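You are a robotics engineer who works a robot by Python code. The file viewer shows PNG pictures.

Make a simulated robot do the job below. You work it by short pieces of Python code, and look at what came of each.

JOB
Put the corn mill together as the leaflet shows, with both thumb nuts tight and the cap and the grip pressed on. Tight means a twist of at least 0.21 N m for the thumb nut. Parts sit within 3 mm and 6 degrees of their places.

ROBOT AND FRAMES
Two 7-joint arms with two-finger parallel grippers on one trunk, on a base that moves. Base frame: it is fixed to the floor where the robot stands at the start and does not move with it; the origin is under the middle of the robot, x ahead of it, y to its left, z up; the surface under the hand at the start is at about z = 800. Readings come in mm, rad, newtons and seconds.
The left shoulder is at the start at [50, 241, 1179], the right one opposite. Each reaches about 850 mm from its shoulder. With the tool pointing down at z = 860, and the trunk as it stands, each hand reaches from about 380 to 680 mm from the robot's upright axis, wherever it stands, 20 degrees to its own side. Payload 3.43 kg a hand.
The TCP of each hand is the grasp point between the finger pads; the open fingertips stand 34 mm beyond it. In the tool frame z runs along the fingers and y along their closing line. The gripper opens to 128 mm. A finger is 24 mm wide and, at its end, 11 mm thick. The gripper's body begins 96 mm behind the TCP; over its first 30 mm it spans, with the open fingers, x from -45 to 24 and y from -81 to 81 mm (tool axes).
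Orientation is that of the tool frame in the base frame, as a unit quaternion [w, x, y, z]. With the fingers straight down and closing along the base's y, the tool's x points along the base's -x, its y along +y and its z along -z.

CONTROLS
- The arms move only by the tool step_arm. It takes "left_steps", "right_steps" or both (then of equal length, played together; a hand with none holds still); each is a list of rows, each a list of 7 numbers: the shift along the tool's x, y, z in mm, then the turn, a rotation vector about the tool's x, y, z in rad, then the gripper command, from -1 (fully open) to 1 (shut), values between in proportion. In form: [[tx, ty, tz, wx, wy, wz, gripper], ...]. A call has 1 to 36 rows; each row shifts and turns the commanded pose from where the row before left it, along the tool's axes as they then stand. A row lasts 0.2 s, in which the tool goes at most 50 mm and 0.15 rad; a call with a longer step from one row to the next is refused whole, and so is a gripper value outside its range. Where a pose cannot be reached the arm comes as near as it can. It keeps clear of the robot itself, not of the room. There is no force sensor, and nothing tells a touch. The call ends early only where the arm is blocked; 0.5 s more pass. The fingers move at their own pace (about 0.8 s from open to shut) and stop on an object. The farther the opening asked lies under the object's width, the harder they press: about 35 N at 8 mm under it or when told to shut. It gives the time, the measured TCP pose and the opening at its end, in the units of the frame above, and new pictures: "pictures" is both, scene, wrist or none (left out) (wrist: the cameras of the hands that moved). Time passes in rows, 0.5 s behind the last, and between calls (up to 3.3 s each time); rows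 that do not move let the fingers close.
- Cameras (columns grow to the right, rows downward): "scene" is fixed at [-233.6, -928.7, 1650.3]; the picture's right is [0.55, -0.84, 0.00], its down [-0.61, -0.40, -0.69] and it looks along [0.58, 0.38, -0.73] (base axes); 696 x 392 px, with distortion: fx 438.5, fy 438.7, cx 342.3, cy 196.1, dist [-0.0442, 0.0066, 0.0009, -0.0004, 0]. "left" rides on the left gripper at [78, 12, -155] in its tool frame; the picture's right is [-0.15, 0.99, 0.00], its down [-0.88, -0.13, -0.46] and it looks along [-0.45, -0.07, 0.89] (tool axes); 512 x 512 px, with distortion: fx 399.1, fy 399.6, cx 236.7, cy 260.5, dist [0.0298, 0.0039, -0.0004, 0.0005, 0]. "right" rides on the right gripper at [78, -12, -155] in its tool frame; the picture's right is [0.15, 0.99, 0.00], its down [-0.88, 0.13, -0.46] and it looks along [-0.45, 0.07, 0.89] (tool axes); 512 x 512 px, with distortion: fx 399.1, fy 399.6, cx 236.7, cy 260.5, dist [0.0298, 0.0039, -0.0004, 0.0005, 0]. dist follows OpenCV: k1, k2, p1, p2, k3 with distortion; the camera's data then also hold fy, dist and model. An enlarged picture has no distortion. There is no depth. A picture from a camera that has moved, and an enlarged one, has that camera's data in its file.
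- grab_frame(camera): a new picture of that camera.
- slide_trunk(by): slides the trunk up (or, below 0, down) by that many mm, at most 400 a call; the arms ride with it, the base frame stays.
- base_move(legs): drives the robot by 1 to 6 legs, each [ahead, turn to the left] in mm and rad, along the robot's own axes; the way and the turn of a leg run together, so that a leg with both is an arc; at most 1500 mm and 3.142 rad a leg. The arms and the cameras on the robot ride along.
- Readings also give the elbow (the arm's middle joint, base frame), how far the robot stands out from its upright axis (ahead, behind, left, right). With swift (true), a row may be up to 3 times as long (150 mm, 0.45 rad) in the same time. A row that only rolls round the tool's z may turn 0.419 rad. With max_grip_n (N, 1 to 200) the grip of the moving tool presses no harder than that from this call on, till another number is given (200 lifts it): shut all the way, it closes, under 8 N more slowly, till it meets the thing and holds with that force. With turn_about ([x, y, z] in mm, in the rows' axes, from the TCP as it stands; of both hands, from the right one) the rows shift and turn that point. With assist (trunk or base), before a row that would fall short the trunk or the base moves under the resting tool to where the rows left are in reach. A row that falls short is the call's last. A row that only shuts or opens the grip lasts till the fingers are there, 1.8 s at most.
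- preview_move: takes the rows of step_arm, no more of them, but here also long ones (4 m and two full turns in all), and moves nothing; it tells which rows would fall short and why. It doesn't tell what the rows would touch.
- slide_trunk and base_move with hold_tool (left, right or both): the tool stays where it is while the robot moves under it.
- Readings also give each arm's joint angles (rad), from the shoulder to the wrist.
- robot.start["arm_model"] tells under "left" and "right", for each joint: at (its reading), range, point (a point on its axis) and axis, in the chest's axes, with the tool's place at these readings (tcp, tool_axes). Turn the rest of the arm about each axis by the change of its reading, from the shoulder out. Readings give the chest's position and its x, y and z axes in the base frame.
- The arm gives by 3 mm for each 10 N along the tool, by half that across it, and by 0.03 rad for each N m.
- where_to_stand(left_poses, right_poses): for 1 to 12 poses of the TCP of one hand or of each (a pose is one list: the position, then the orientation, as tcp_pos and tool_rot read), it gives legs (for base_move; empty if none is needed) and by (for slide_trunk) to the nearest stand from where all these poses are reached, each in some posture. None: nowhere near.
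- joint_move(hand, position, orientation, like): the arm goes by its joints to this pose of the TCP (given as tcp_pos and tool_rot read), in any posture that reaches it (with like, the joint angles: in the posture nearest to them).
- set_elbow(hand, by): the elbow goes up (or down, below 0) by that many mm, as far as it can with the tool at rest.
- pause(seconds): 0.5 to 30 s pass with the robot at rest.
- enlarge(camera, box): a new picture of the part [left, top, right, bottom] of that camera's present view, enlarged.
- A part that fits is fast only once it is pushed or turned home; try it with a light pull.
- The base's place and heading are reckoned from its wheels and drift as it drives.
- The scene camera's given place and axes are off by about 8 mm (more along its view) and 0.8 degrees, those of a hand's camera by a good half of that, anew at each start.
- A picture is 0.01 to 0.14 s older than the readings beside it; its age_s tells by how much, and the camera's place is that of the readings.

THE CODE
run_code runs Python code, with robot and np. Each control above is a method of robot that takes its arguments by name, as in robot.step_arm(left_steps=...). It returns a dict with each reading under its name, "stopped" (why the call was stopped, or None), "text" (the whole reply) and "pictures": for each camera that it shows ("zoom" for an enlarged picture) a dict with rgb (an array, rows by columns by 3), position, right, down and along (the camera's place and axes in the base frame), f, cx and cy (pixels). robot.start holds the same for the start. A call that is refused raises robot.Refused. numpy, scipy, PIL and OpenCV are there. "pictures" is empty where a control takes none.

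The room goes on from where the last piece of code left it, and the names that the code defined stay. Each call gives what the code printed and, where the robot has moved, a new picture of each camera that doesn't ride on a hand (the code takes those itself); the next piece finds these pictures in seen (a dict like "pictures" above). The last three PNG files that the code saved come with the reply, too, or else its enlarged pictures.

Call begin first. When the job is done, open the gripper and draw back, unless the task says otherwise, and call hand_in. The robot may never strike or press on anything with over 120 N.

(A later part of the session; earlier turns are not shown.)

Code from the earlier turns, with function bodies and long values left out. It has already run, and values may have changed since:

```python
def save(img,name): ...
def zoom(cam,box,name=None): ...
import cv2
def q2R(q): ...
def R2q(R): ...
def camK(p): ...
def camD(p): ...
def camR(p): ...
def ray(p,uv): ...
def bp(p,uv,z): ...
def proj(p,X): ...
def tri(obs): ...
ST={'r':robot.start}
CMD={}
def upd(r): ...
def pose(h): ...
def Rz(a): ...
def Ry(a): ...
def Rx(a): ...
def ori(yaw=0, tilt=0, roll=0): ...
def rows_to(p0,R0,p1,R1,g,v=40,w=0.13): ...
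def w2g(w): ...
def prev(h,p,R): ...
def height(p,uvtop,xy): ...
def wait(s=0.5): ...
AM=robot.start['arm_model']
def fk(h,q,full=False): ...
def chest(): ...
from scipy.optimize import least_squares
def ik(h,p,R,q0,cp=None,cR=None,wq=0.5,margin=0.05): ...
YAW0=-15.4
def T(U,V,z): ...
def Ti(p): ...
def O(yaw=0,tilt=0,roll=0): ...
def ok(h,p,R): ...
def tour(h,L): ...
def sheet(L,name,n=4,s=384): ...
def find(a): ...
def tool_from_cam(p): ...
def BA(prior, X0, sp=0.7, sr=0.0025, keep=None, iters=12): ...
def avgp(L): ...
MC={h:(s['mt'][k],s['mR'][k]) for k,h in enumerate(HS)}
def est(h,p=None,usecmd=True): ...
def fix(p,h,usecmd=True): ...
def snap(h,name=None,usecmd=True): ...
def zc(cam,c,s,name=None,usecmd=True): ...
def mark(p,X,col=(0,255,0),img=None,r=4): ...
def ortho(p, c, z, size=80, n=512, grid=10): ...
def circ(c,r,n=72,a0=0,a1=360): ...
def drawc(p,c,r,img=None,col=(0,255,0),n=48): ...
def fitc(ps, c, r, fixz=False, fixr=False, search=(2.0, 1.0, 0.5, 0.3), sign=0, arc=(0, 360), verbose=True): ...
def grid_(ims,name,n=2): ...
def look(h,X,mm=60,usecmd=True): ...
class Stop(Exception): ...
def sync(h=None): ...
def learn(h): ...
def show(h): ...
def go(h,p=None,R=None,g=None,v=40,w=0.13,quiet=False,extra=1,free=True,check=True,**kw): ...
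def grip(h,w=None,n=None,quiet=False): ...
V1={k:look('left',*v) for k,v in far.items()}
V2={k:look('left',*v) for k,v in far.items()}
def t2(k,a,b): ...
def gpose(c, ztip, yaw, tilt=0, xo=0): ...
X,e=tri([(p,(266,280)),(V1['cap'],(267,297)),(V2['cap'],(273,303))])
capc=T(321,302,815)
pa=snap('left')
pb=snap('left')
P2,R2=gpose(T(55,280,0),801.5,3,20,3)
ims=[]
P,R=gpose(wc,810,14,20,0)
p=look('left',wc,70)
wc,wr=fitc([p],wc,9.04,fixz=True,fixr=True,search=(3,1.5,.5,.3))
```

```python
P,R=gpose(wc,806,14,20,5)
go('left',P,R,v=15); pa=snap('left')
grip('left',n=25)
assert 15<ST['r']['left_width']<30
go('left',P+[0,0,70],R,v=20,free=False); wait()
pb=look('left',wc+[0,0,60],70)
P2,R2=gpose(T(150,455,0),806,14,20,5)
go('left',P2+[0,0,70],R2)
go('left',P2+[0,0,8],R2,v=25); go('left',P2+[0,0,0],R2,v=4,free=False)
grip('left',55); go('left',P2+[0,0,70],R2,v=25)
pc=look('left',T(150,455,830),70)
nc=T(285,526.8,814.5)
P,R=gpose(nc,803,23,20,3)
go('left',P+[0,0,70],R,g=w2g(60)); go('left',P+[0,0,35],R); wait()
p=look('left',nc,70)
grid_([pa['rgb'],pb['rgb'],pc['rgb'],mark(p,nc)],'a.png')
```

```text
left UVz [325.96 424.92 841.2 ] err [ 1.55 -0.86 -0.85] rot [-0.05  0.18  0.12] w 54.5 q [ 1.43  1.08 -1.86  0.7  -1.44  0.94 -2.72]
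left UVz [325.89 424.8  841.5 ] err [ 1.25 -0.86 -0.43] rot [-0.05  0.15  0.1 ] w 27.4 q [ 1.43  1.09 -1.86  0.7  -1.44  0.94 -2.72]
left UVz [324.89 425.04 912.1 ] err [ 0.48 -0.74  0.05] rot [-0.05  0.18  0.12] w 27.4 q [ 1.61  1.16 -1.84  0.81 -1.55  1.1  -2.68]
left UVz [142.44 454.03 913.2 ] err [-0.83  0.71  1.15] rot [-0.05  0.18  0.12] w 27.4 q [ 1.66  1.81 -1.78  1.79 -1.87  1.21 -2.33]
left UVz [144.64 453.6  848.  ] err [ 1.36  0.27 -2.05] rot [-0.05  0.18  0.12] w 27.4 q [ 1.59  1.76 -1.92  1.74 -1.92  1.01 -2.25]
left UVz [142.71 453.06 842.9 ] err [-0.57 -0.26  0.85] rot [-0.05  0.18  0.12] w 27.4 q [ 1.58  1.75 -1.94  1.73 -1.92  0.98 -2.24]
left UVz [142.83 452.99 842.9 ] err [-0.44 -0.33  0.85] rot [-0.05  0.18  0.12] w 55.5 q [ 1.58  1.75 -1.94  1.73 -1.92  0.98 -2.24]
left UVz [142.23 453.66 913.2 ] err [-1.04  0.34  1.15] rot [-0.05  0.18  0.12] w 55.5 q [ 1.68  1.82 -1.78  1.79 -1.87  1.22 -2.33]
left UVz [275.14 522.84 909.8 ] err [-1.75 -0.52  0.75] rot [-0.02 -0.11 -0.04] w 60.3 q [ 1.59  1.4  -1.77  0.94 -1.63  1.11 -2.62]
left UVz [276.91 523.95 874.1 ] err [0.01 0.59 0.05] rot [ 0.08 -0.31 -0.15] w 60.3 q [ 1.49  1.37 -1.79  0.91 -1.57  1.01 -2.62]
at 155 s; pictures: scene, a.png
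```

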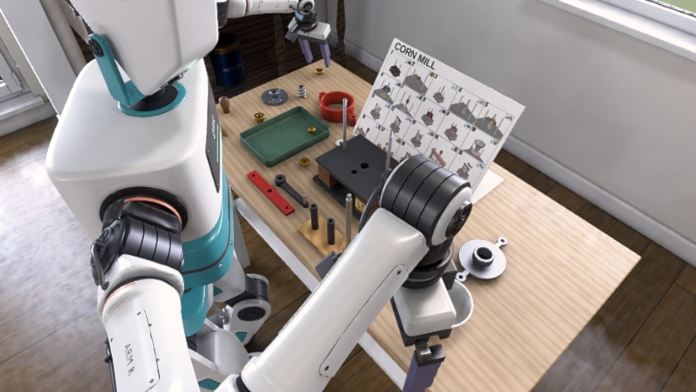

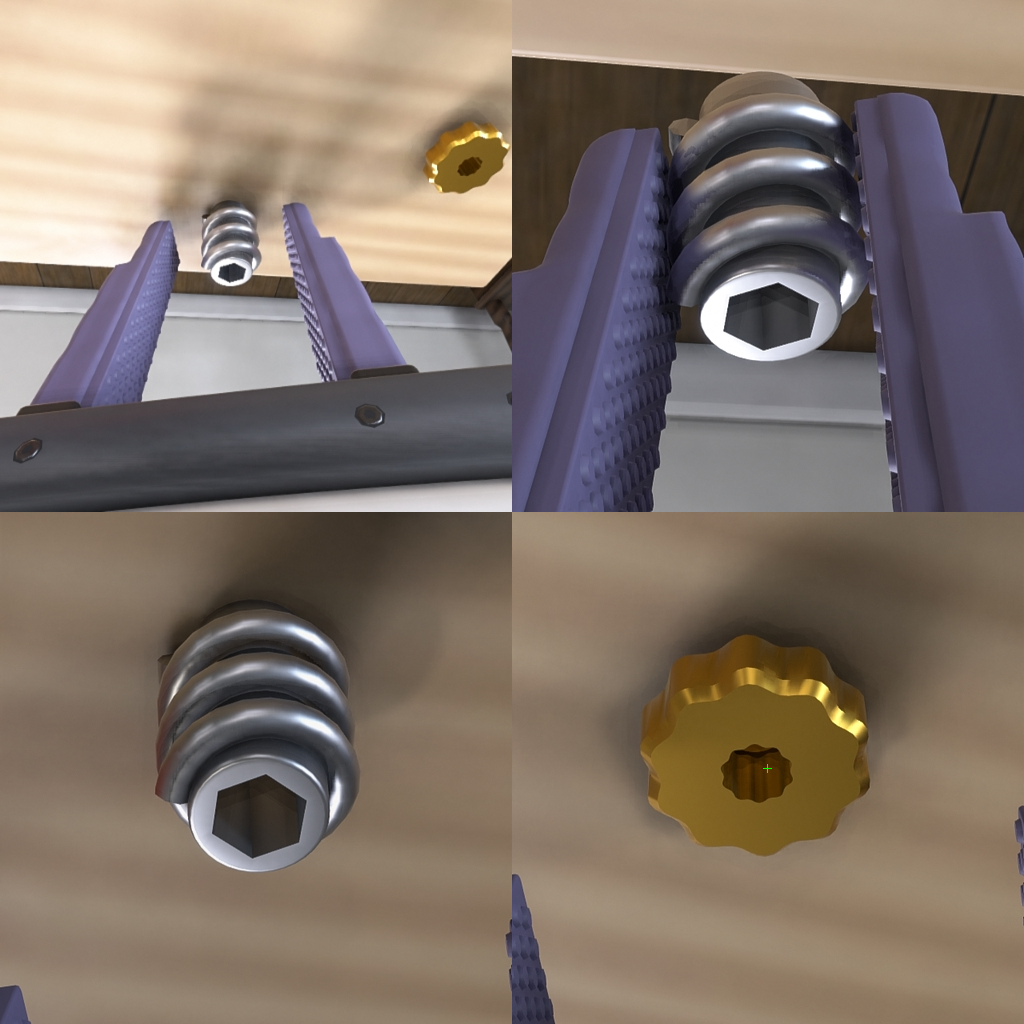

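```python
nc=bp(p,(245,261),814.5); print(Ti(nc))
P,R=gpose(nc,801.5,23,20,3)
go('left',P,R,v=15); grip('left',n=25)
assert 22<ST['r']['left_width']<36
go('left',P+[0,0,100],R,v=25,free=False); wait()
pb=look('left',nc+[0,0,100],70)
P2,R2=gpose(T(50,342,0),801.5,5,20,3)
go('left',P2+[0,0,100],R2)
go('left',P2+[0,0,10],R2,v=25); go('left',P2+[0,0,3],R2,v=4,free=False)
grip('left',50); go('left',P2+[0,0,100],R2,v=25); wait()
grid_([pb['rgb'],snap('left')['rgb']],'a.png')
```

```text
[286.16 525.67 814.5 ]
left UVz [277.33 522.4  836.4 ] err [-0.72  0.18 -1.15] rot [-0.05 -0.36 -0.06] w 60.3 q [ 1.39  1.32 -1.8   0.85 -1.5   0.92 -2.63]
left UVz [277.4  522.53 836.5 ] err [-0.55  0.27 -0.88] rot [-0.04 -0.3  -0.05] w 29.1 q [ 1.39  1.32 -1.8   0.85 -1.5   0.92 -2.63]
left UVz [278.95 521.81 934.8 ] err [ 0.89 -0.42 -2.75] rot [ 0.23 -0.   -0.23] w 29.1 q [ 1.58  1.4  -1.67  0.94 -1.69  1.19 -2.62]
left UVz [ 41.1 342.2 937.3] err [-0.12  0.97 -0.25] rot [-0.03 -0.01  0.03] w 29.1 q [ 1.53  1.89 -1.61  2.32 -1.92  1.34 -2.04]
left UVz [ 42.9  340.93 847.8 ] err [ 1.68 -0.3   0.25] rot [-0.18 -0.04  0.23] w 29.1 q [ 1.36  1.8  -1.81  2.24 -2.18  1.07 -1.88]
left UVz [ 42.06 340.6  840.9 ] err [ 0.84 -0.63  0.35] rot [-0.1  -0.27 -0.  ] w 29.1 q [ 1.35  1.79 -1.82  2.24 -2.2   1.05 -1.86]
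left UVz [ 42.31 340.46 839.7 ] err [ 1.08 -0.77 -0.85] rot [0.19 0.03 0.07] w 50.1 q [ 1.35  1.78 -1.82  2.24 -2.2   1.05 -1.86]
left UVz [ 42.13 339.99 938.9 ] err [ 0.9  -1.24  1.35] rot [ 0.21 -0.08  0.07] w 50.0 q [ 1.46  1.88 -1.54  2.32 -1.91  1.33 -2.03]
at 169 s; pictures: scene, a.png
```

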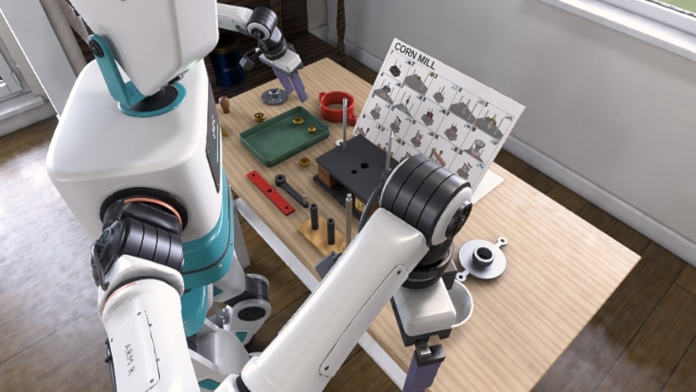

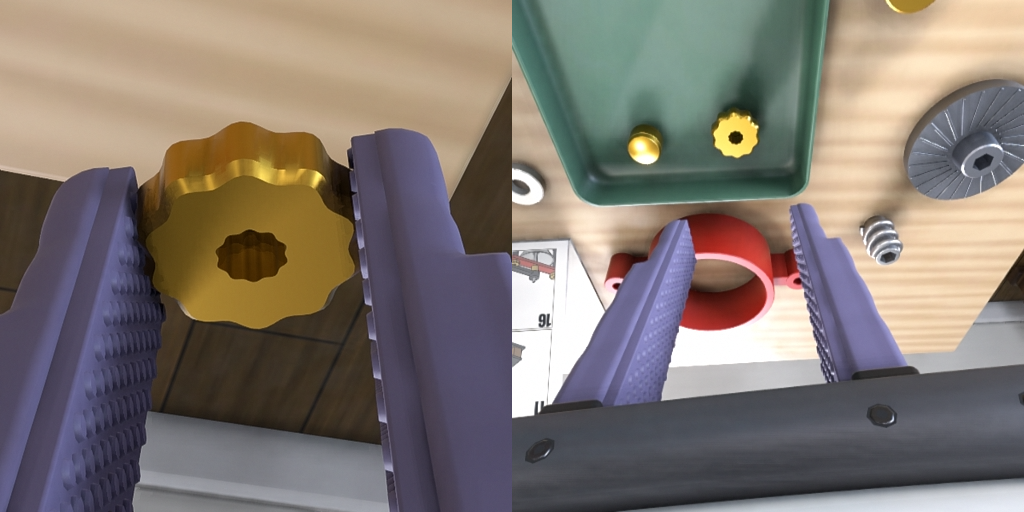

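```python
go('left',T(60,300,1120),O(0,10),g=-1)
r=upd(robot.base_move(legs=[[0,np.radians(20.5)]])); print(r['stopped'],r['robot x, y, heading'],r['left_elbow']); wait(); sync()
print(Ti(pose('left')[0]),Ti(pose('right')[0]))
go('left',T(-40,200,1130),O(0,0))
go('left',T(-30,70,1140),O(-10,0)); wait()
M1={'all':snap('left'),'hole':look('left',T(0,0,885),70),'rl':look('left',T(0,79,1045),40),'rr':look('left',T(0,-79,1045),40)}
grid_([p['rgb'] for p in M1.values()],'a.png')
```

```text
left UVz [  61.17  300.22 1119.2 ] err [ 1.17  0.22 -0.8 ] rot [ 0.18  0.18 -0.16] w 127.9 q [ 1.75  1.48 -1.17  1.95 -1.48  2.02 -2.15]
None [42.2, -323.4, -0.439] [358.2, 128.5, 1194.4]
[ -46.91  475.31 1118.7 ] [-183.63 -350.45 1141.  ]
left UVz [ -41.92  199.64 1131.2 ] err [-1.92 -0.36  1.2 ] rot [-0.03  0.23 -0.11] w 127.9 q [ 2.    0.74 -1.51  1.79 -1.17  1.83 -1.85]
left UVz [ -29.42   72.18 1140.2 ] err [0.58 2.18 0.2 ] rot [-0.11 -0.12  0.11] w 127.9 q [ 1.98  0.33 -1.5   1.48 -1.19  1.8  -1.94]
at 176 s; pictures: scene, a.png
```

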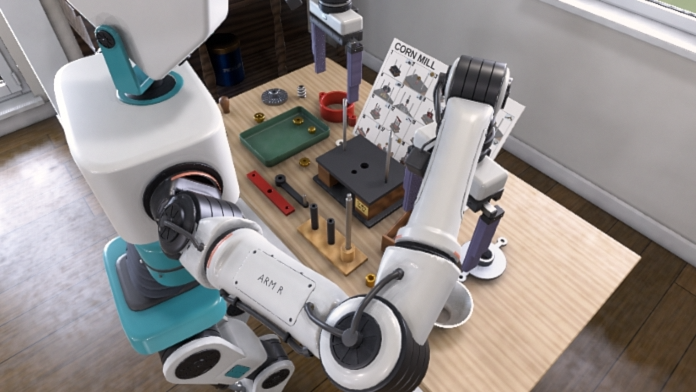

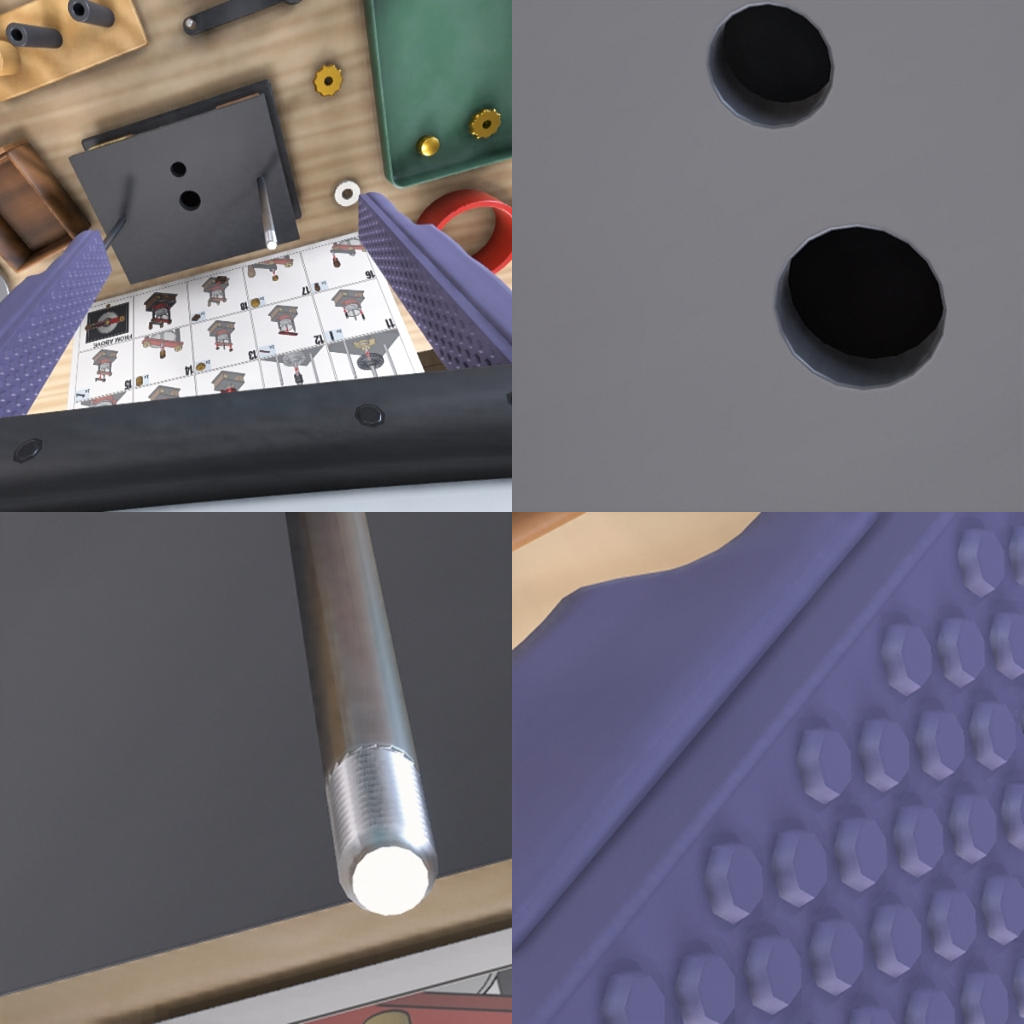

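```python
def mill_views(h):
    return {'all':snap(h),'hole':look(h,T(6,8,880),70),'rl':look(h,T(6,87,1045),40),'rr':look(h,T(6,-71,1045),40)}
MV=[M1]
go('left',T(-70,30,1120),O(0,0)); wait(); MV.append(mill_views('left'))
go('left',T(30,10,1150),O(0,0)); wait(); MV.append(mill_views('left'))
go('left',T(-60,230,1120),O(-30,10))
go('right',T(-60,-30,1120),O(0,0)); wait(); MV.append(mill_views('right'))
grid_([m[k]['rgb'] for m in MV[1:] for k in ('hole','rl','rr')],'a.png',3)
```

```text
left UVz [ -70.46   31.   1120.4 ] err [-0.46  1.    0.4 ] rot [-0.08 -0.24 -0.  ] w 127.9 q [ 1.98  0.24 -1.52  1.56 -1.17  1.72 -1.61]
left UVz [  29.72    9.95 1149.6 ] err [-0.28 -0.05 -0.4 ] rot [-0.1  -0.13  0.11] w 127.9 q [ 1.98  0.05 -1.56  0.97 -1.24  1.82 -2.  ]
left UVz [ -60.39  230.54 1120.3 ] err [-0.39  0.54  0.3 ] rot [-0.03  0.05 -0.07] w 127.9 q [ 1.96  0.96 -1.41  2.07 -1.26  1.75 -2.33]
right UVz [ -60.97  -30.59 1117.6 ] err [-0.97 -0.59 -2.4 ] rot [-0.13  0.1  -0.  ] w 128.0 q [ 2.14  0.31 -1.75  1.54 -1.03  1.6  -2.12]
at 184 s; pictures: scene, a.png
```

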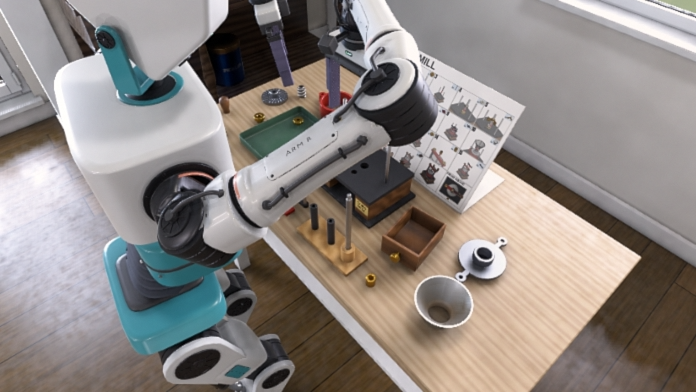

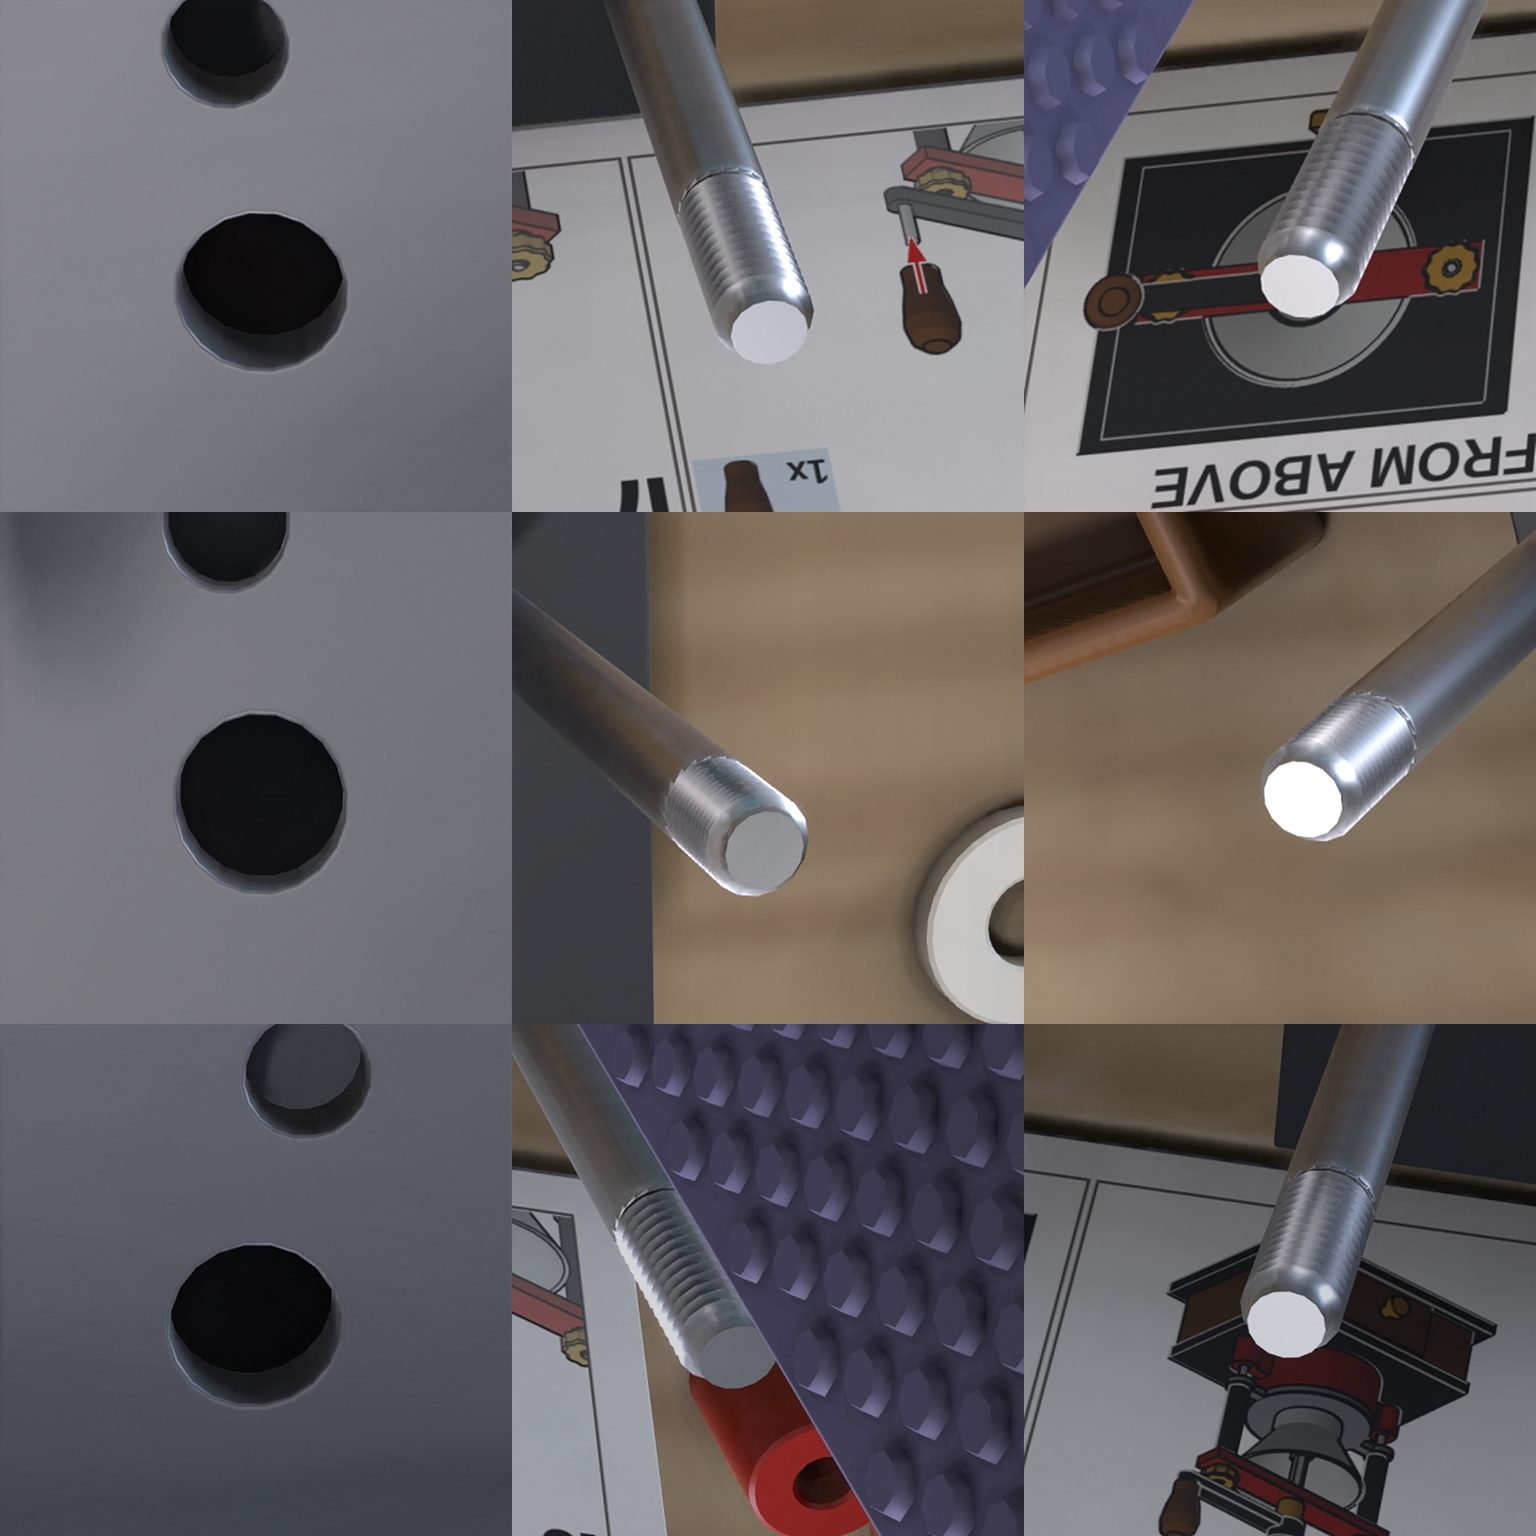

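```python
HC,e=tri([(MV[i]['hole'],uv) for i,uv in enumerate([(349,308),(261,290),(260,290),(255,302)])]); print(Ti(HC),np.round(e,2))
RL,e=tri([(MV[i]['rl'],uv) for i,uv in enumerate([(390,368),(257,332),(253,337),(225,333)])]); print(Ti(RL),np.round(e,2))
RR,e=tri([(MV[i+1]['rr'],uv) for i,uv in enumerate([(276,286),(279,287),(262,299)])]); print(Ti(RR),np.round(e,2))
print(np.linalg.norm(RL-RR),Ti((RL+RR)/2))
c,r_=fitc([m['hole'] for m in MV],HC,11.5,search=(.6,.4))
for i,m in enumerate(MV): fitc([m['rr' if i else 'rl']],RR if i else RL,3,fixz=True,search=(.5,.3))
```

```text
[ 10.65   8.54 883.35] [0.37 0.36 0.49 0.74]
[  11.96   86.18 1046.5 ] [0.38 0.13 0.38 0.71]
[   8.88  -69.9  1046.08] [0.35 0.28 0.59]
156.1107671039797 [  10.42    8.14 1046.29]
circle [ 10.74   8.56 883.3 ] r 11.55 mad 0.117 n 334
circle [  11.79   86.49 1046.5 ] r 2.97 mad 0.015 n 90
circle [   8.6   -69.61 1046.08] r 2.96 mad 0.011 n 89
circle [   8.6   -69.83 1046.08] r 2.98 mad 0.012 n 90
circle [   9.59  -70.25 1046.08] r 2.98 mad 0.010 n 90
at 184 s; pictures: none, as the robot has not moved
```

```python
ORG=T(10.55,8.3,0); YAW0=YAW0-1.13
print(Ti(RL),Ti(RR),Ti(HC))
def ikrep(h,P,R,q0=None):
    q,e=ik(h,P,R,np.array(ST['r'][h+'_joint angles']) if q0 is None else np.array(q0)); cp,cR=chest(); pts=fk(h,q,True)[2]@cR.T+cp
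    return 'e %.1f'%e,q.round(2),'elbow',Ti(pts[3]).round(0),'wrist',Ti(pts[5]).round(0)
for y in (30,45,60,75):
  for z,t in ((1090,60),(960,45)):
    P=T(-150*np.cos(np.radians(y)),-150*np.sin(np.radians(y)),z); print(y,z,ikrep('right',P,O(y,t)),ok('right',P,O(y,t))[1][:120])
go('left',T(-60,380,1000),O(0,0)); go('left',T(-60,440,920),O(0,0)); wait()
b1=look('left',T(-45,430,815),70)
go('left',T(-110,400,900),O(0,25)); wait()
b2=look('left',T(-45,430,815),70)
grid_([b1['rgb'],b2['rgb']],'a.png')
```

```text
[  -0.13   77.89 1046.5 ] [  -0.13  -78.22 1046.08] [  0.09   0.24 883.35]
30 1090 ('e 47.6', array([ 0.68,  0.26, -0.18,  2.46, -2.19,  1.96, -2.85]), 'elbow', array([-289., -281.,  956.]), 'wrist', array([-246., -194., 1241.])) right hand would fall short: row 7, 8 (row 7: joint 4 at its end (1 is at the shoulder); short by 9.0 mm and 0.122 rad; 
30 960 ('e 23.9', array([ 0.31,  0.38, -0.4 ,  2.46, -2.49,  1.74, -2.95]), 'elbow', array([-390., -298.,  908.]), 'wrist', array([-242., -163., 1132.])) right hand would fall short: row 7 (row 7: joint 4 at its end (1 is at the shoulder); short by 22.0 mm and 0.122 rad; th
45 1090 ('e 0.0', array([ 1.94,  1.35, -1.83,  2.46, -1.71,  0.55, -2.83]), 'elbow', array([-443., -482., 1204.]), 'wrist', array([-251., -250., 1208.])) every row is in reach
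45 960 ('e 0.0', array([ 1.73,  1.17, -1.96,  2.38, -2.05,  0.62, -2.66]), 'elbow', array([-384., -470., 1193.]), 'wrist', array([-224., -224., 1127.])) every row is in reach
60 1090 ('e 49.3', array([ 2.48,  1.15, -2.52,  2.36, -1.65,  0.22, -2.95]), 'elbow', array([-425., -464., 1276.]), 'wrist', array([-222., -257., 1195.])) right hand would fall short: row 9, 10 (row 9: joint 7 at its end (1 is at the shoulder); short by 9.0 mm and 0.14 rad; 
60 960 ('e 30.0', array([ 2.18,  0.96, -2.52,  2.23, -1.8 ,  0.26, -2.95]), 'elbow', array([-356., -444., 1272.]), 'wrist', array([-188., -245., 1121.])) right hand would fall short: row 8, 9 (row 8: joint 7 at its end (1 is at the shoulder); short by 16.0 mm and 0.105 rad;
75 1090 ('e 99.4', array([ 2.36,  1.05, -2.52,  2.25, -1.81,  0.04, -2.95]), 'elbow', array([-392., -453., 1285.]), 'wrist', array([-190., -260., 1172.])) right hand would fall short: row 8, 9, 10, 11 (row 8: joint 7 at its end (1 is at the shoulder); short by 9.0 mm and 0.1
75 960 ('e 77.0', array([ 2.12,  0.88, -2.52,  2.14, -1.96,  0.16, -2.95]), 'elbow', array([-331., -431., 1273.]), 'wrist', array([-165., -245., 1105.])) right hand would fall short: row 7, 8, 9, 10 (row 7: joint 7 at its end (1 is at the shoulder); short by 16.0 mm and 0.1
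left UVz [-60.82 378.64 999.9 ] err [-0.82 -1.36 -0.1 ] rot [ 0.05 -0.34 -0.15] w 127.9 q [ 1.75  1.36 -1.57  2.03 -1.46  1.7  -2.32]
left UVz [-59.92 439.93 921.4 ] err [ 0.08 -0.07  1.4 ] rot [-0.08 -0.24 -0.15] w 127.9 q [ 1.58  1.5  -1.66  1.97 -1.6   1.5  -2.52]
left UVz [-108.58  399.    900.5 ] err [ 1.42 -1.    0.5 ] rot [ 0.14  0.04 -0.05] w 127.9 q [ 1.52  1.8  -1.84  2.51 -2.19  1.12 -2.14]
at 190 s; pictures: scene, a.png
```

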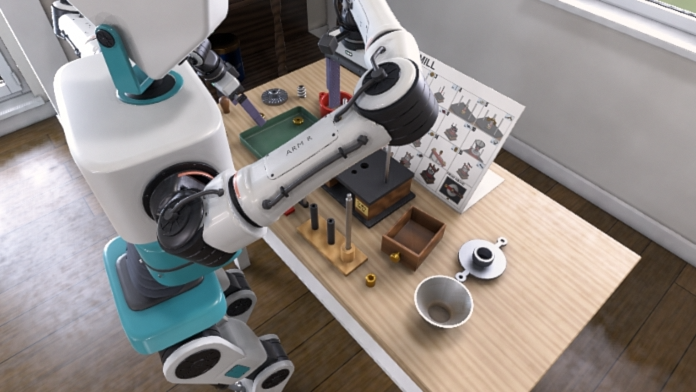

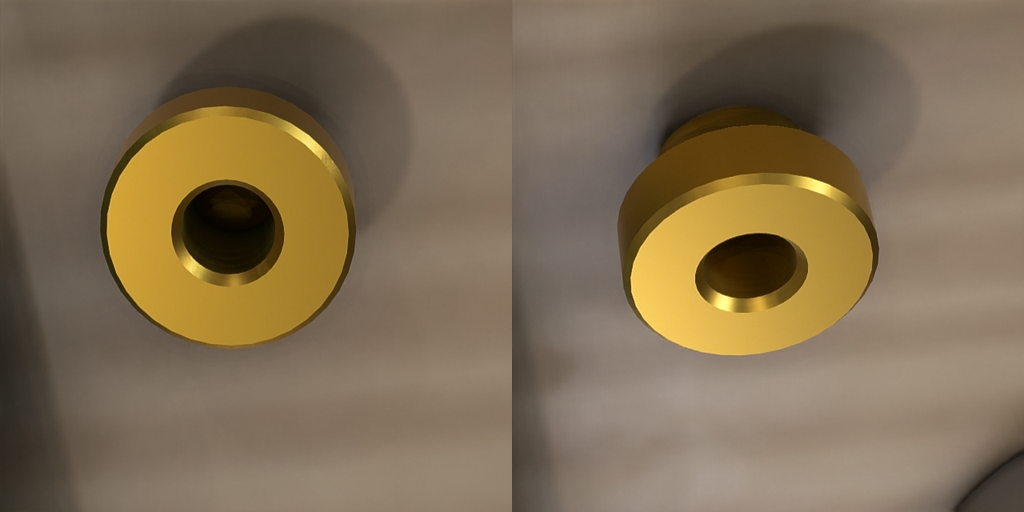

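```python
X,e=tri([(b1,(228,232)),(b2,(239,272))]); print(Ti(X),e)
bc,br=fitc([b1,b2],X,7.5,search=(.8,.4,.3))
bc2,br2=fitc([b1,b2],bc,16,search=(1,.4,.3))
ims=[drawc(b2,bc,br,drawc(b2,bc-[0,0,10],17,drawc(b2,np.r_[bc[:2],800],11)))]
go('right',T(-90,-130,1130),O(35,25))
go('right',T(-100,-115,1090),O(45,40)); wait()
ims.append(snap('right')['rgb']); grid_(ims,'a.png')
```

```text
[-51.32 427.36 823.3 ] [0.32296264798972174, 0.32296264798975893]
circle [-51.29 427.54 823.46] r 7.42 mad 0.027 n 141
circle [-51.33 427.55 823.57] r 15.90 mad 0.027 n 145
right UVz [ -89.36 -127.6  1130.7 ] err [0.64 2.4  0.7 ] rot [-0.25 -0.15 -0.15] w 128.0 q [ 2.12  0.9  -1.64  2.06 -1.27  1.34 -2.71]
right UVz [-100.03 -114.49 1089.7 ] err [-0.03  0.51 -0.3 ] rot [0.02 0.08 0.13] w 128.0 q [ 1.95  1.13 -1.64  2.28 -1.44  0.99 -2.88]
at 194 s; pictures: scene, a.png
```

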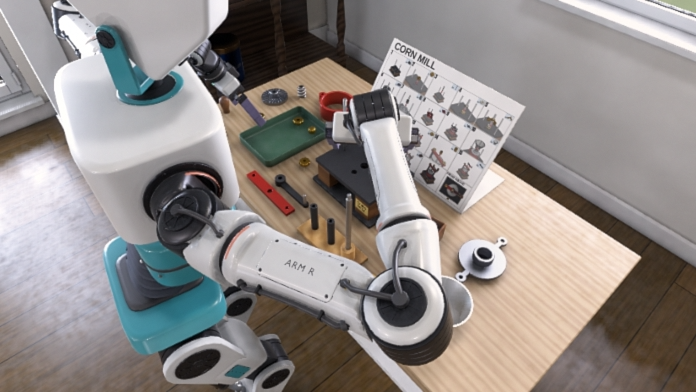

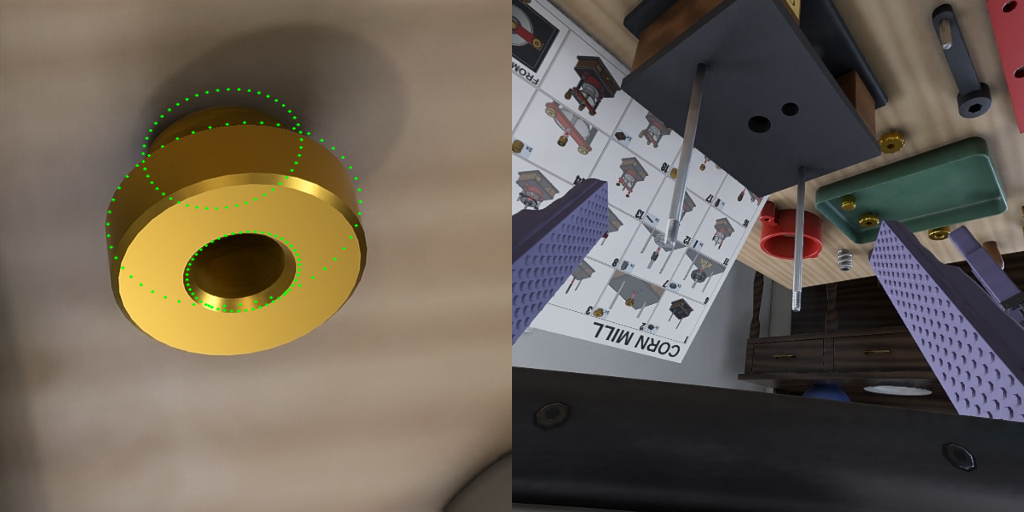

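```python
def tool_of(h,X,p=None):
    P,R=p['tool'] if p is not None else est(h); return R.T@(np.array(X)-P)
P,R=gpose(bc,814.0,0,30,6)
go('left',P+[0,0,35],R,g=w2g(56)); wait()
p=look('left',bc,70); c1,_=fitc([p],bc,15.9,fixz=True,search=(2,1,.4,.3))
assert np.linalg.norm(c1-bc)<2
bc=(bc+c1)/2; P,R=gpose(bc,814.0,0,30,6)
go('left',P,R,v=15); grip('left',n=30); wait()
assert 28<ST['r']['left_width']<36
pa=look('left',bc,70); c2,_=fitc([pa],bc,15.9,fixz=True,search=(2,1,.4,.3))
off=tool_of('left',c2,pa); print('in hand',off)
go('left',P+[0,0,100],R,v=25,free=False); wait()
Pn,Rn=est('left'); pb=look('left',Pn+Rn@off,70); Pn,Rn=pb['tool']; c3,_=fitc([pb],Pn+Rn@off,15.9,fixz=True,search=(1,.4,.3)); print(tool_of('left',c3,pb))
grid_([drawc(pa,c2,15.9),drawc(pb,c3,15.9)],'a.png')
```

```text
left UVz [-62.92 426.84 885.3 ] err [ 0.17 -0.7   0.86] rot [-0.07 -0.1  -0.03] w 92.7 q [ 1.48  1.78 -1.86  2.35 -2.28  0.95 -2.17]
circle [-52.79 426.99 823.46] r 15.84 mad 0.013 n 88
left UVz [-62.96 426.62 849.7 ] err [ 0.88 -0.65  0.26] rot [ 0.01 -0.09  0.1 ] w 56.3 q [ 1.42  1.72 -1.94  2.31 -2.43  0.86 -2.06]
left UVz [-62.78 427.09 849.9 ] err [ 0.93 -0.08  0.42] rot [-0.02 -0.   -0.29] w 32.4 q [ 1.42  1.72 -1.94  2.31 -2.42  0.85 -2.08]
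circle [-51.89 427.32 823.46] r 15.86 mad 0.018 n 88
in hand [ 3.14 -0.01 28.64]
left UVz [-62.4 427.2 950.6] err [ 1.44 -0.06  1.16] rot [ 0.08  0.03 -0.23] w 32.4 q [ 1.64  1.84 -1.74  2.4  -2.04  1.13 -2.32]
circle [-51.57 427.44 923.21] r 15.84 mad 0.017 n 90
[ 3.13 -0.   28.65]
at 202 s; pictures: scene, a.png
```

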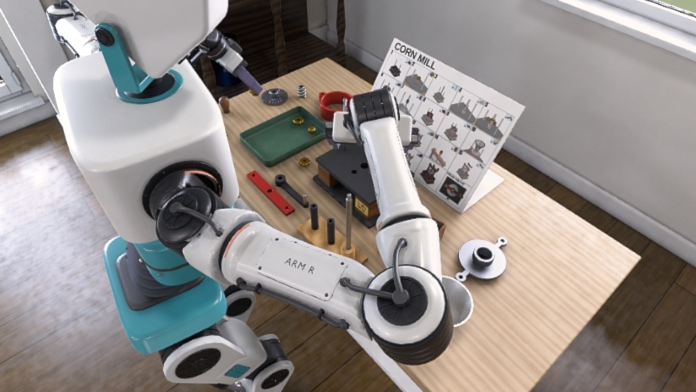

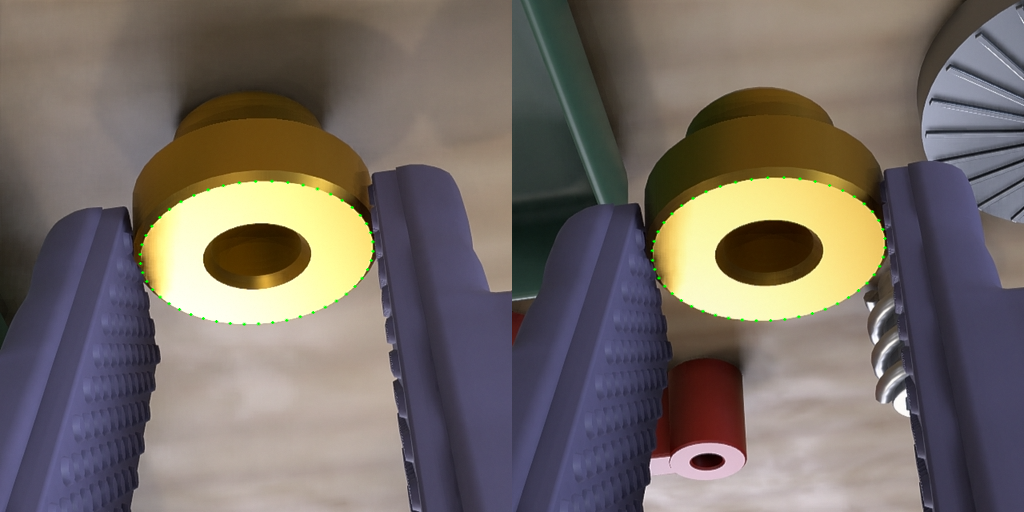

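```python
def observer(h,target,az,el,dist,q0,pix=(236,170),wq=3):
    cp,cR=chest(); rg=np.array(AM[h]['range']); lo=rg[:,0]+.2; hi=rg[:,1]-.2
    C=np.array(target)-dist*Rz(YAW0+az)@np.array([np.cos(np.radians(el)),0,-np.sin(np.radians(el))])
    q0=np.clip(q0,lo+.01,hi-.01)
    def f(q):
        P,R=fk(h,q); P=cp+cR@P; R=cR@R; c=P+R@MC[h][0]; x=(R@MC[h][1]).T@(target-c); x/=np.linalg.norm(x)
        d=np.array([(pix[0]-236.7)/399,(pix[1]-260.5)/399,1]); d/=np.linalg.norm(d)
        return np.r_[c-C,300*(x-d),wq*(q-q0)]
    s=least_squares(f,q0,bounds=(lo,hi)); P,R,pts,_=fk(h,s.x,True); P=cp+cR@P; R=cR@R; pts=pts@cR.T+cp
    print('e %.1f'%np.linalg.norm(s.fun[:6]),s.x.round(2),'tcp',Ti(P).round(0),'z',(Rz(-YAW0)@R[:,2]).round(2),'x',(Rz(-YAW0)@R[:,0]).round(2),'elbow',Ti(pts[3]).round(0),'wrist',Ti(pts[5]).round(0))
    return P,R,s.x
qr=np.array(ST['r']['right_joint angles'])
OBS={}
for az in (55,70,80):
    OBS[az]=observer('right',T(0,0,1000),az,15,400,qr); print(ok('right',*OBS[az][:2])[1][:150])
```

```text
e 0.2 [ 1.47  1.48 -1.76  1.89 -0.11  0.9  -2.8 ] tcp [-110. -211. 1050.] z [ 0.36  0.92 -0.17] x [-0.76  0.4   0.52] elbow [-479. -486. 1173.] wrist [-196. -427. 1090.]
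every row is in reach
e 0.1 [ 1.3   1.11 -1.43  1.35 -0.27  1.37 -2.8 ] tcp [ -51. -232. 1054.] z [ 0.1   0.97 -0.2 ] x [-0.89  0.18  0.41] elbow [-372. -465. 1142.] wrist [ -75. -462. 1100.]
every row is in reach
e 0.2 [ 1.29  0.79 -1.28  0.85 -0.42  1.74 -2.8 ] tcp [ -10. -237. 1053.] z [-0.07  0.98 -0.2 ] x [-0.91  0.02  0.42] elbow [-288. -414. 1123.] wrist [   7. -468. 1100.]
every row is in reach
at 202 s; pictures: scene
```

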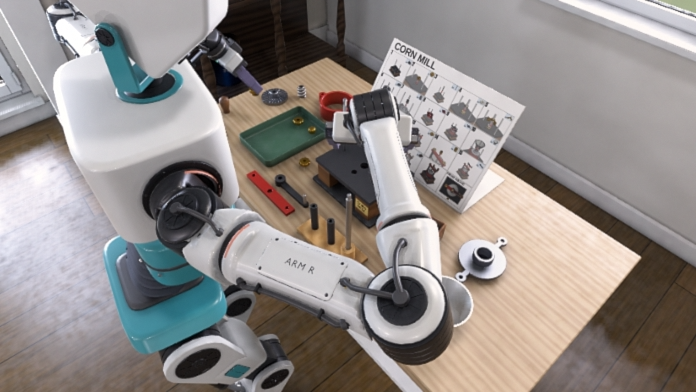

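```python
Po,Ro,qo=OBS[70]
go('right',T(-100,-150,1140),O(45,40)); go('right',Po+[0,0,80],Ro); go('right',Po,Ro)
R30=O(0,30)
def put(h,X,R,off,**kw): return go(h,np.array(X)-R@off,R,**kw)
put('left',T(-60,300,1090),R30,off)
put('left',T(-30,0,1090),R30,off)
put('left',T(-30,0,1000),R30,off,v=25); wait()
grid_([snap('left')['rgb'],snap('right')['rgb'][::-1,::-1]],'a.png')
```

```text
right UVz [ -98.69 -151.02 1139.9 ] err [ 1.31 -1.02 -0.1 ] rot [0.09 0.25 0.08] w 128.0 q [ 1.88  1.19 -1.4   2.18 -1.28  1.18 -3.01]
right UVz [ -50.72 -232.85 1135.  ] err [-0.22 -0.81  1.45] rot [0.05 0.04 0.12] w 128.0 q [ 1.52  1.14 -1.48  1.38 -0.24  1.4  -2.63]
right UVz [ -51.35 -231.79 1053.4 ] err [-0.85  0.26 -0.15] rot [ 0.03 -0.04  0.05] w 128.0 q [ 1.36  1.12 -1.5   1.35 -0.24  1.37 -2.81]
left UVz [ -69.5   299.29 1116.6 ] err [ 2.1  -0.72  0.23] rot [-0.02 -0.02 -0.27] w 32.4 q [ 1.87  1.27 -1.26  2.4  -1.57  1.76 -1.9 ]
left UVz [ -42.13    0.74 1116.4 ] err [-0.53  0.73  0.03] rot [-0.02 -0.02 -0.27] w 32.4 q [ 1.96  0.19 -1.49  1.78 -1.68  1.72 -1.43]
left UVz [ -40.94    1.31 1025.4 ] err [ 0.66  1.29 -0.97] rot [-0.02 -0.02 -0.27] w 32.4 q [ 1.83  0.19 -1.64  1.88 -1.84  1.61 -1.31]
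at 214 s; pictures: scene, a.png
```

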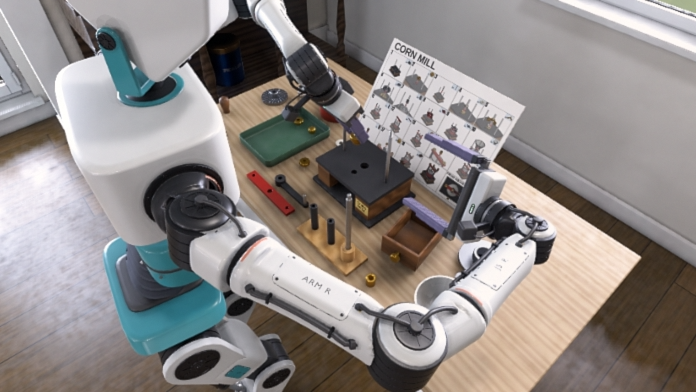

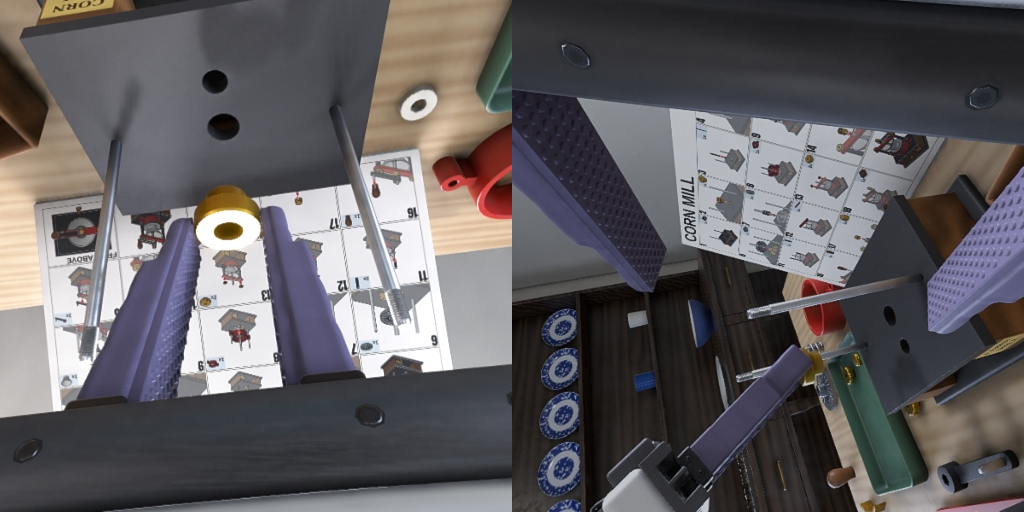

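```python
def upr(p,img=None):
    img=p['rgb'] if img is None else img; h_,w_=img.shape[:2]
    d=ray(p,(w_/2,h_/2)); X=p['position']+300*d; a=proj(p,X+[0,0,1.])-proj(p,X)
    ang=np.degrees(np.arctan2(a[0],-a[1]))
    return cv2.warpAffine(img,cv2.getRotationMatrix2D((w_/2,h_/2),ang,1),(w_,h_),flags=cv2.INTER_CUBIC)
put('left',T(-10,0,945),R30,off,v=25); wait()
p=look('left',T(0,0,883.3),60); hc,hr=fitc([p],T(0,0,883.3),11.55,fixz=True,search=(1,.5,.3),arc=(70,290))
put('left',np.r_[hc[:2],883.3+23.5+3],R30,off,v=15); wait()
pl=look('left',T(0,0,895),60); pr=look('right',T(0,0,895),70)
grid_([drawc(p,hc,hr),pl['rgb'],upr(pr),upr(snap('right'))],'a.png')
```

```text
left UVz [-21.86  -1.48 970.4 ] err [-0.26 -1.49 -0.97] rot [ 0.08  0.03 -0.23] w 32.4 q [ 1.74  0.19 -1.74  1.84 -1.96  1.52 -1.3 ]
circle [  1.39  -0.11 883.3 ] r 11.78 mad 0.035 n 90
left UVz [ -8.9   -0.87 936.9 ] err [ 1.32 -0.77  0.73] rot [ 0.08  0.03 -0.23] w 32.4 q [ 1.68  0.18 -1.8   1.8  -2.03  1.46 -1.31]
at 217 s; pictures: scene, a.png
```

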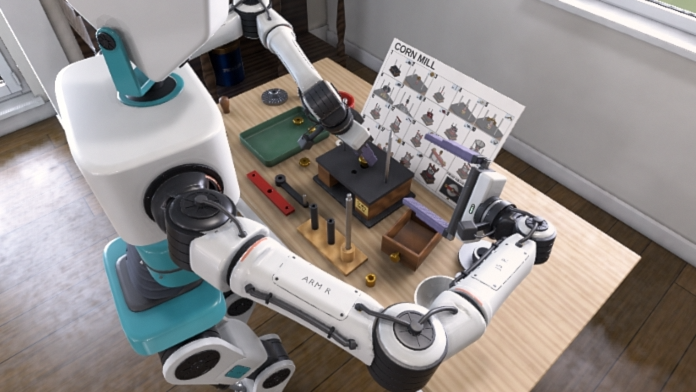

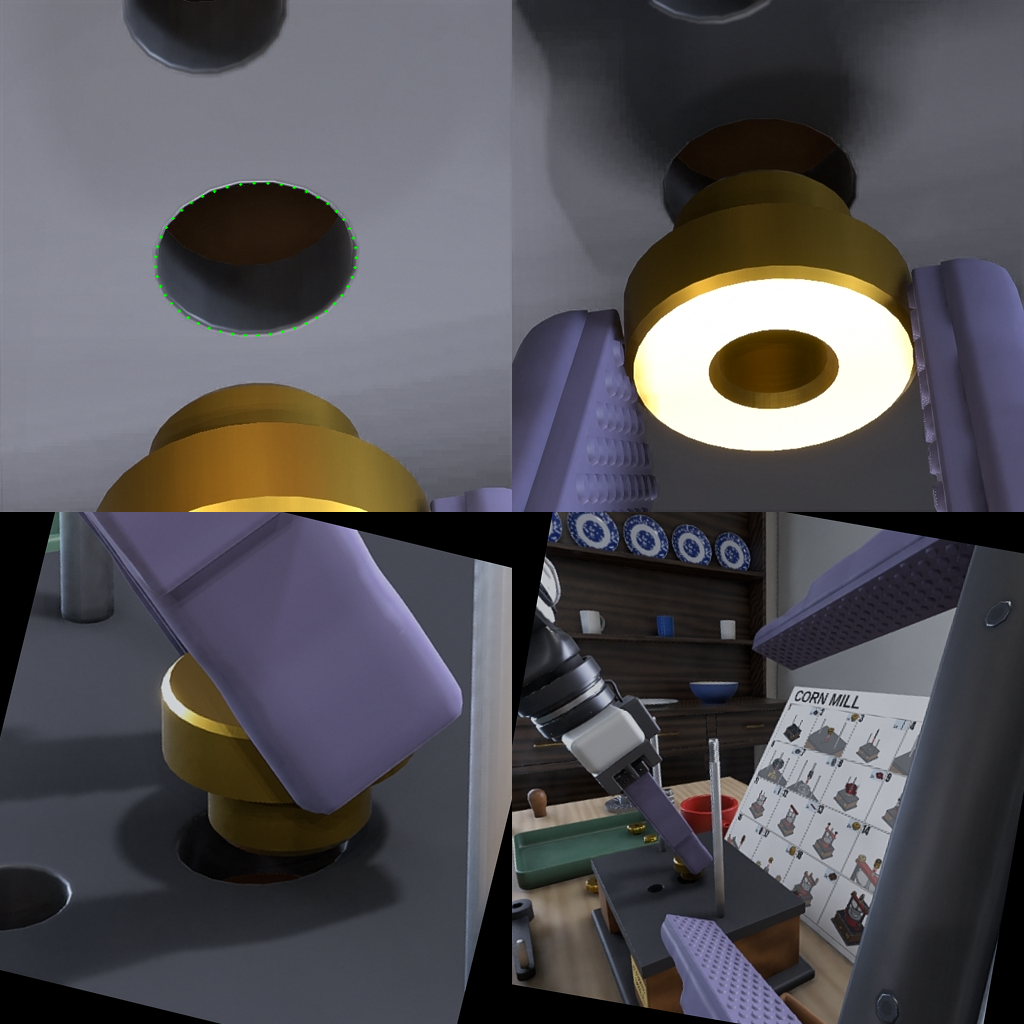

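```python
def sample(p,X,n):
    Xc=(X-p['position'])@camR(p); xn=Xc[:,:2]/Xc[:,2:]; k=camD(p); r2=(xn**2).sum(1); f=1+k[0]*r2+k[1]*r2*r2
    xd=xn[:,0]*f+2*k[2]*xn[:,0]*xn[:,1]+k[3]*(r2+2*xn[:,0]**2); yd=xn[:,1]*f+k[2]*(r2+2*xn[:,1]**2)+2*k[3]*xn[:,0]*xn[:,1]
    K=camK(p); return cv2.remap(p['rgb'],(xd*K[0,0]+K[0,2]).reshape(n,n).astype(np.float32),(yd*K[1,1]+K[1,2]).reshape(n,n).astype(np.float32),cv2.INTER_CUBIC)
def sdir(p,X):
    d=np.array(X)-p['position']; d[2]=0; d/=np.linalg.norm(d); return np.array([d[1],-d[0],0.])
def side(p,X,size=51.2,n=512,grid=5,gain=None):
    # vertical plane through X, facing the camera; s to the right, z up; 10 px per mm at size 51.2
    s=sdir(p,X); a=(np.arange(n)-n/2)*size/n
    W=(np.array(X)+a[None,:,None]*s-a[:,None,None]*np.array([0,0,1.])).reshape(-1,3)
    img=sample(p,W,n)
    if gain is None: gain=0.75 if p['h']=='right' else 1
    if gain!=1: img=(255*(img/255.)**gain).astype(np.uint8)
    if grid:
        ov=img.copy(); k=n/size
        for g in np.arange(-np.floor(size/2/grid)*grid,size/2,grid):
            i=int(round(n/2+g*k)); cv2.line(ov,(i,0),(i,n),(0,255,255) if g else (255,0,0),1)
        for g in np.arange(np.ceil((X[2]-size/2)/grid)*grid,X[2]+size/2,grid):
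            i=int(round(n/2-(g-X[2])*k)); cv2.line(ov,(0,i),(14,i),(0,255,255),1)
            for im in (img,ov): cv2.putText(im,'%d'%g,(16,i+4),0,.35,(0,255,255),1)
        img=cv2.addWeighted(img,.7,ov,.3,0)
    return img
def solve2(X,*ps_s):
    A=np.array([sdir(p,X)[:2] for p,_ in ps_s]); d=np.linalg.lstsq(A,np.array([s for _,s in ps_s],float),rcond=None)[0]
    print('dUV',(Rz(-YAW0)@np.r_[d,0])[:2]); return np.r_[d,0]
X=T(0,0,892)
grid_([side(pl,X),side(pr,X)],'a.png')
```

```text
at 217 s; pictures: a.png
```

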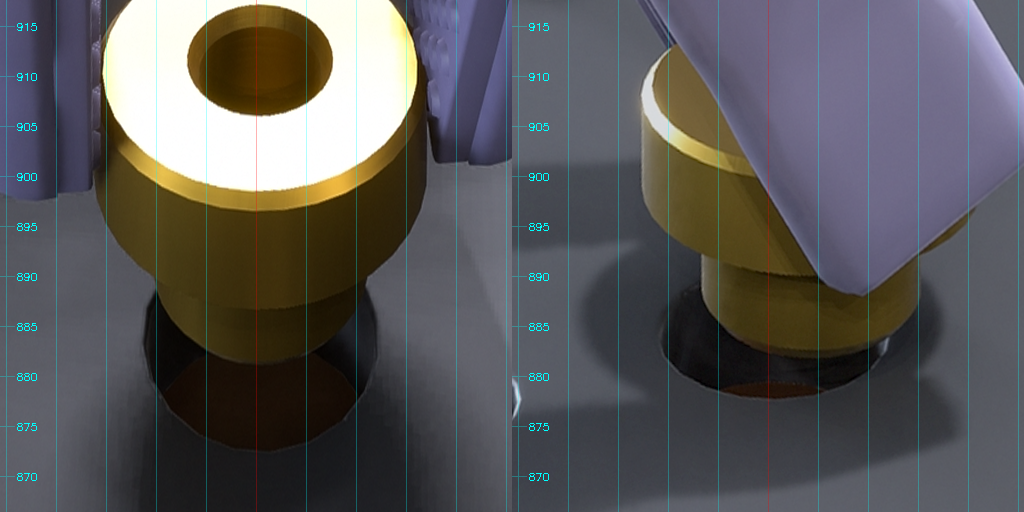

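```python
def rel(h,d,**kw):
    kw.setdefault('free',False); kw.setdefault('v',8)
    return go(h,CMD[h][0]+np.array(d,float),**kw)
def both(X,size=51.2,name='a.png',mm=None,usecmd=True):
    global pl,pr
    mm=mm or size*1.15
    pl=look('left',X,mm,usecmd); pr=look('right',X,mm,usecmd)
    ims=[side(pl,X,size),side(pr,X,size)]
    if name: grid_(ims,name)
    return ims
d=solve2(X,(pl,0),(pr,-3.65)); rel('left',d); wait()
both(X);
```

```text
dUV [-3.75  0.36]
left UVz [-14.62  -1.63 935.  ] err [-0.85 -1.78 -1.28] rot [-0.05  0.01  0.24] w 32.4 q [ 1.68  0.18 -1.8   1.81 -2.03  1.48 -1.29]
at 218 s; pictures: scene, a.png
```

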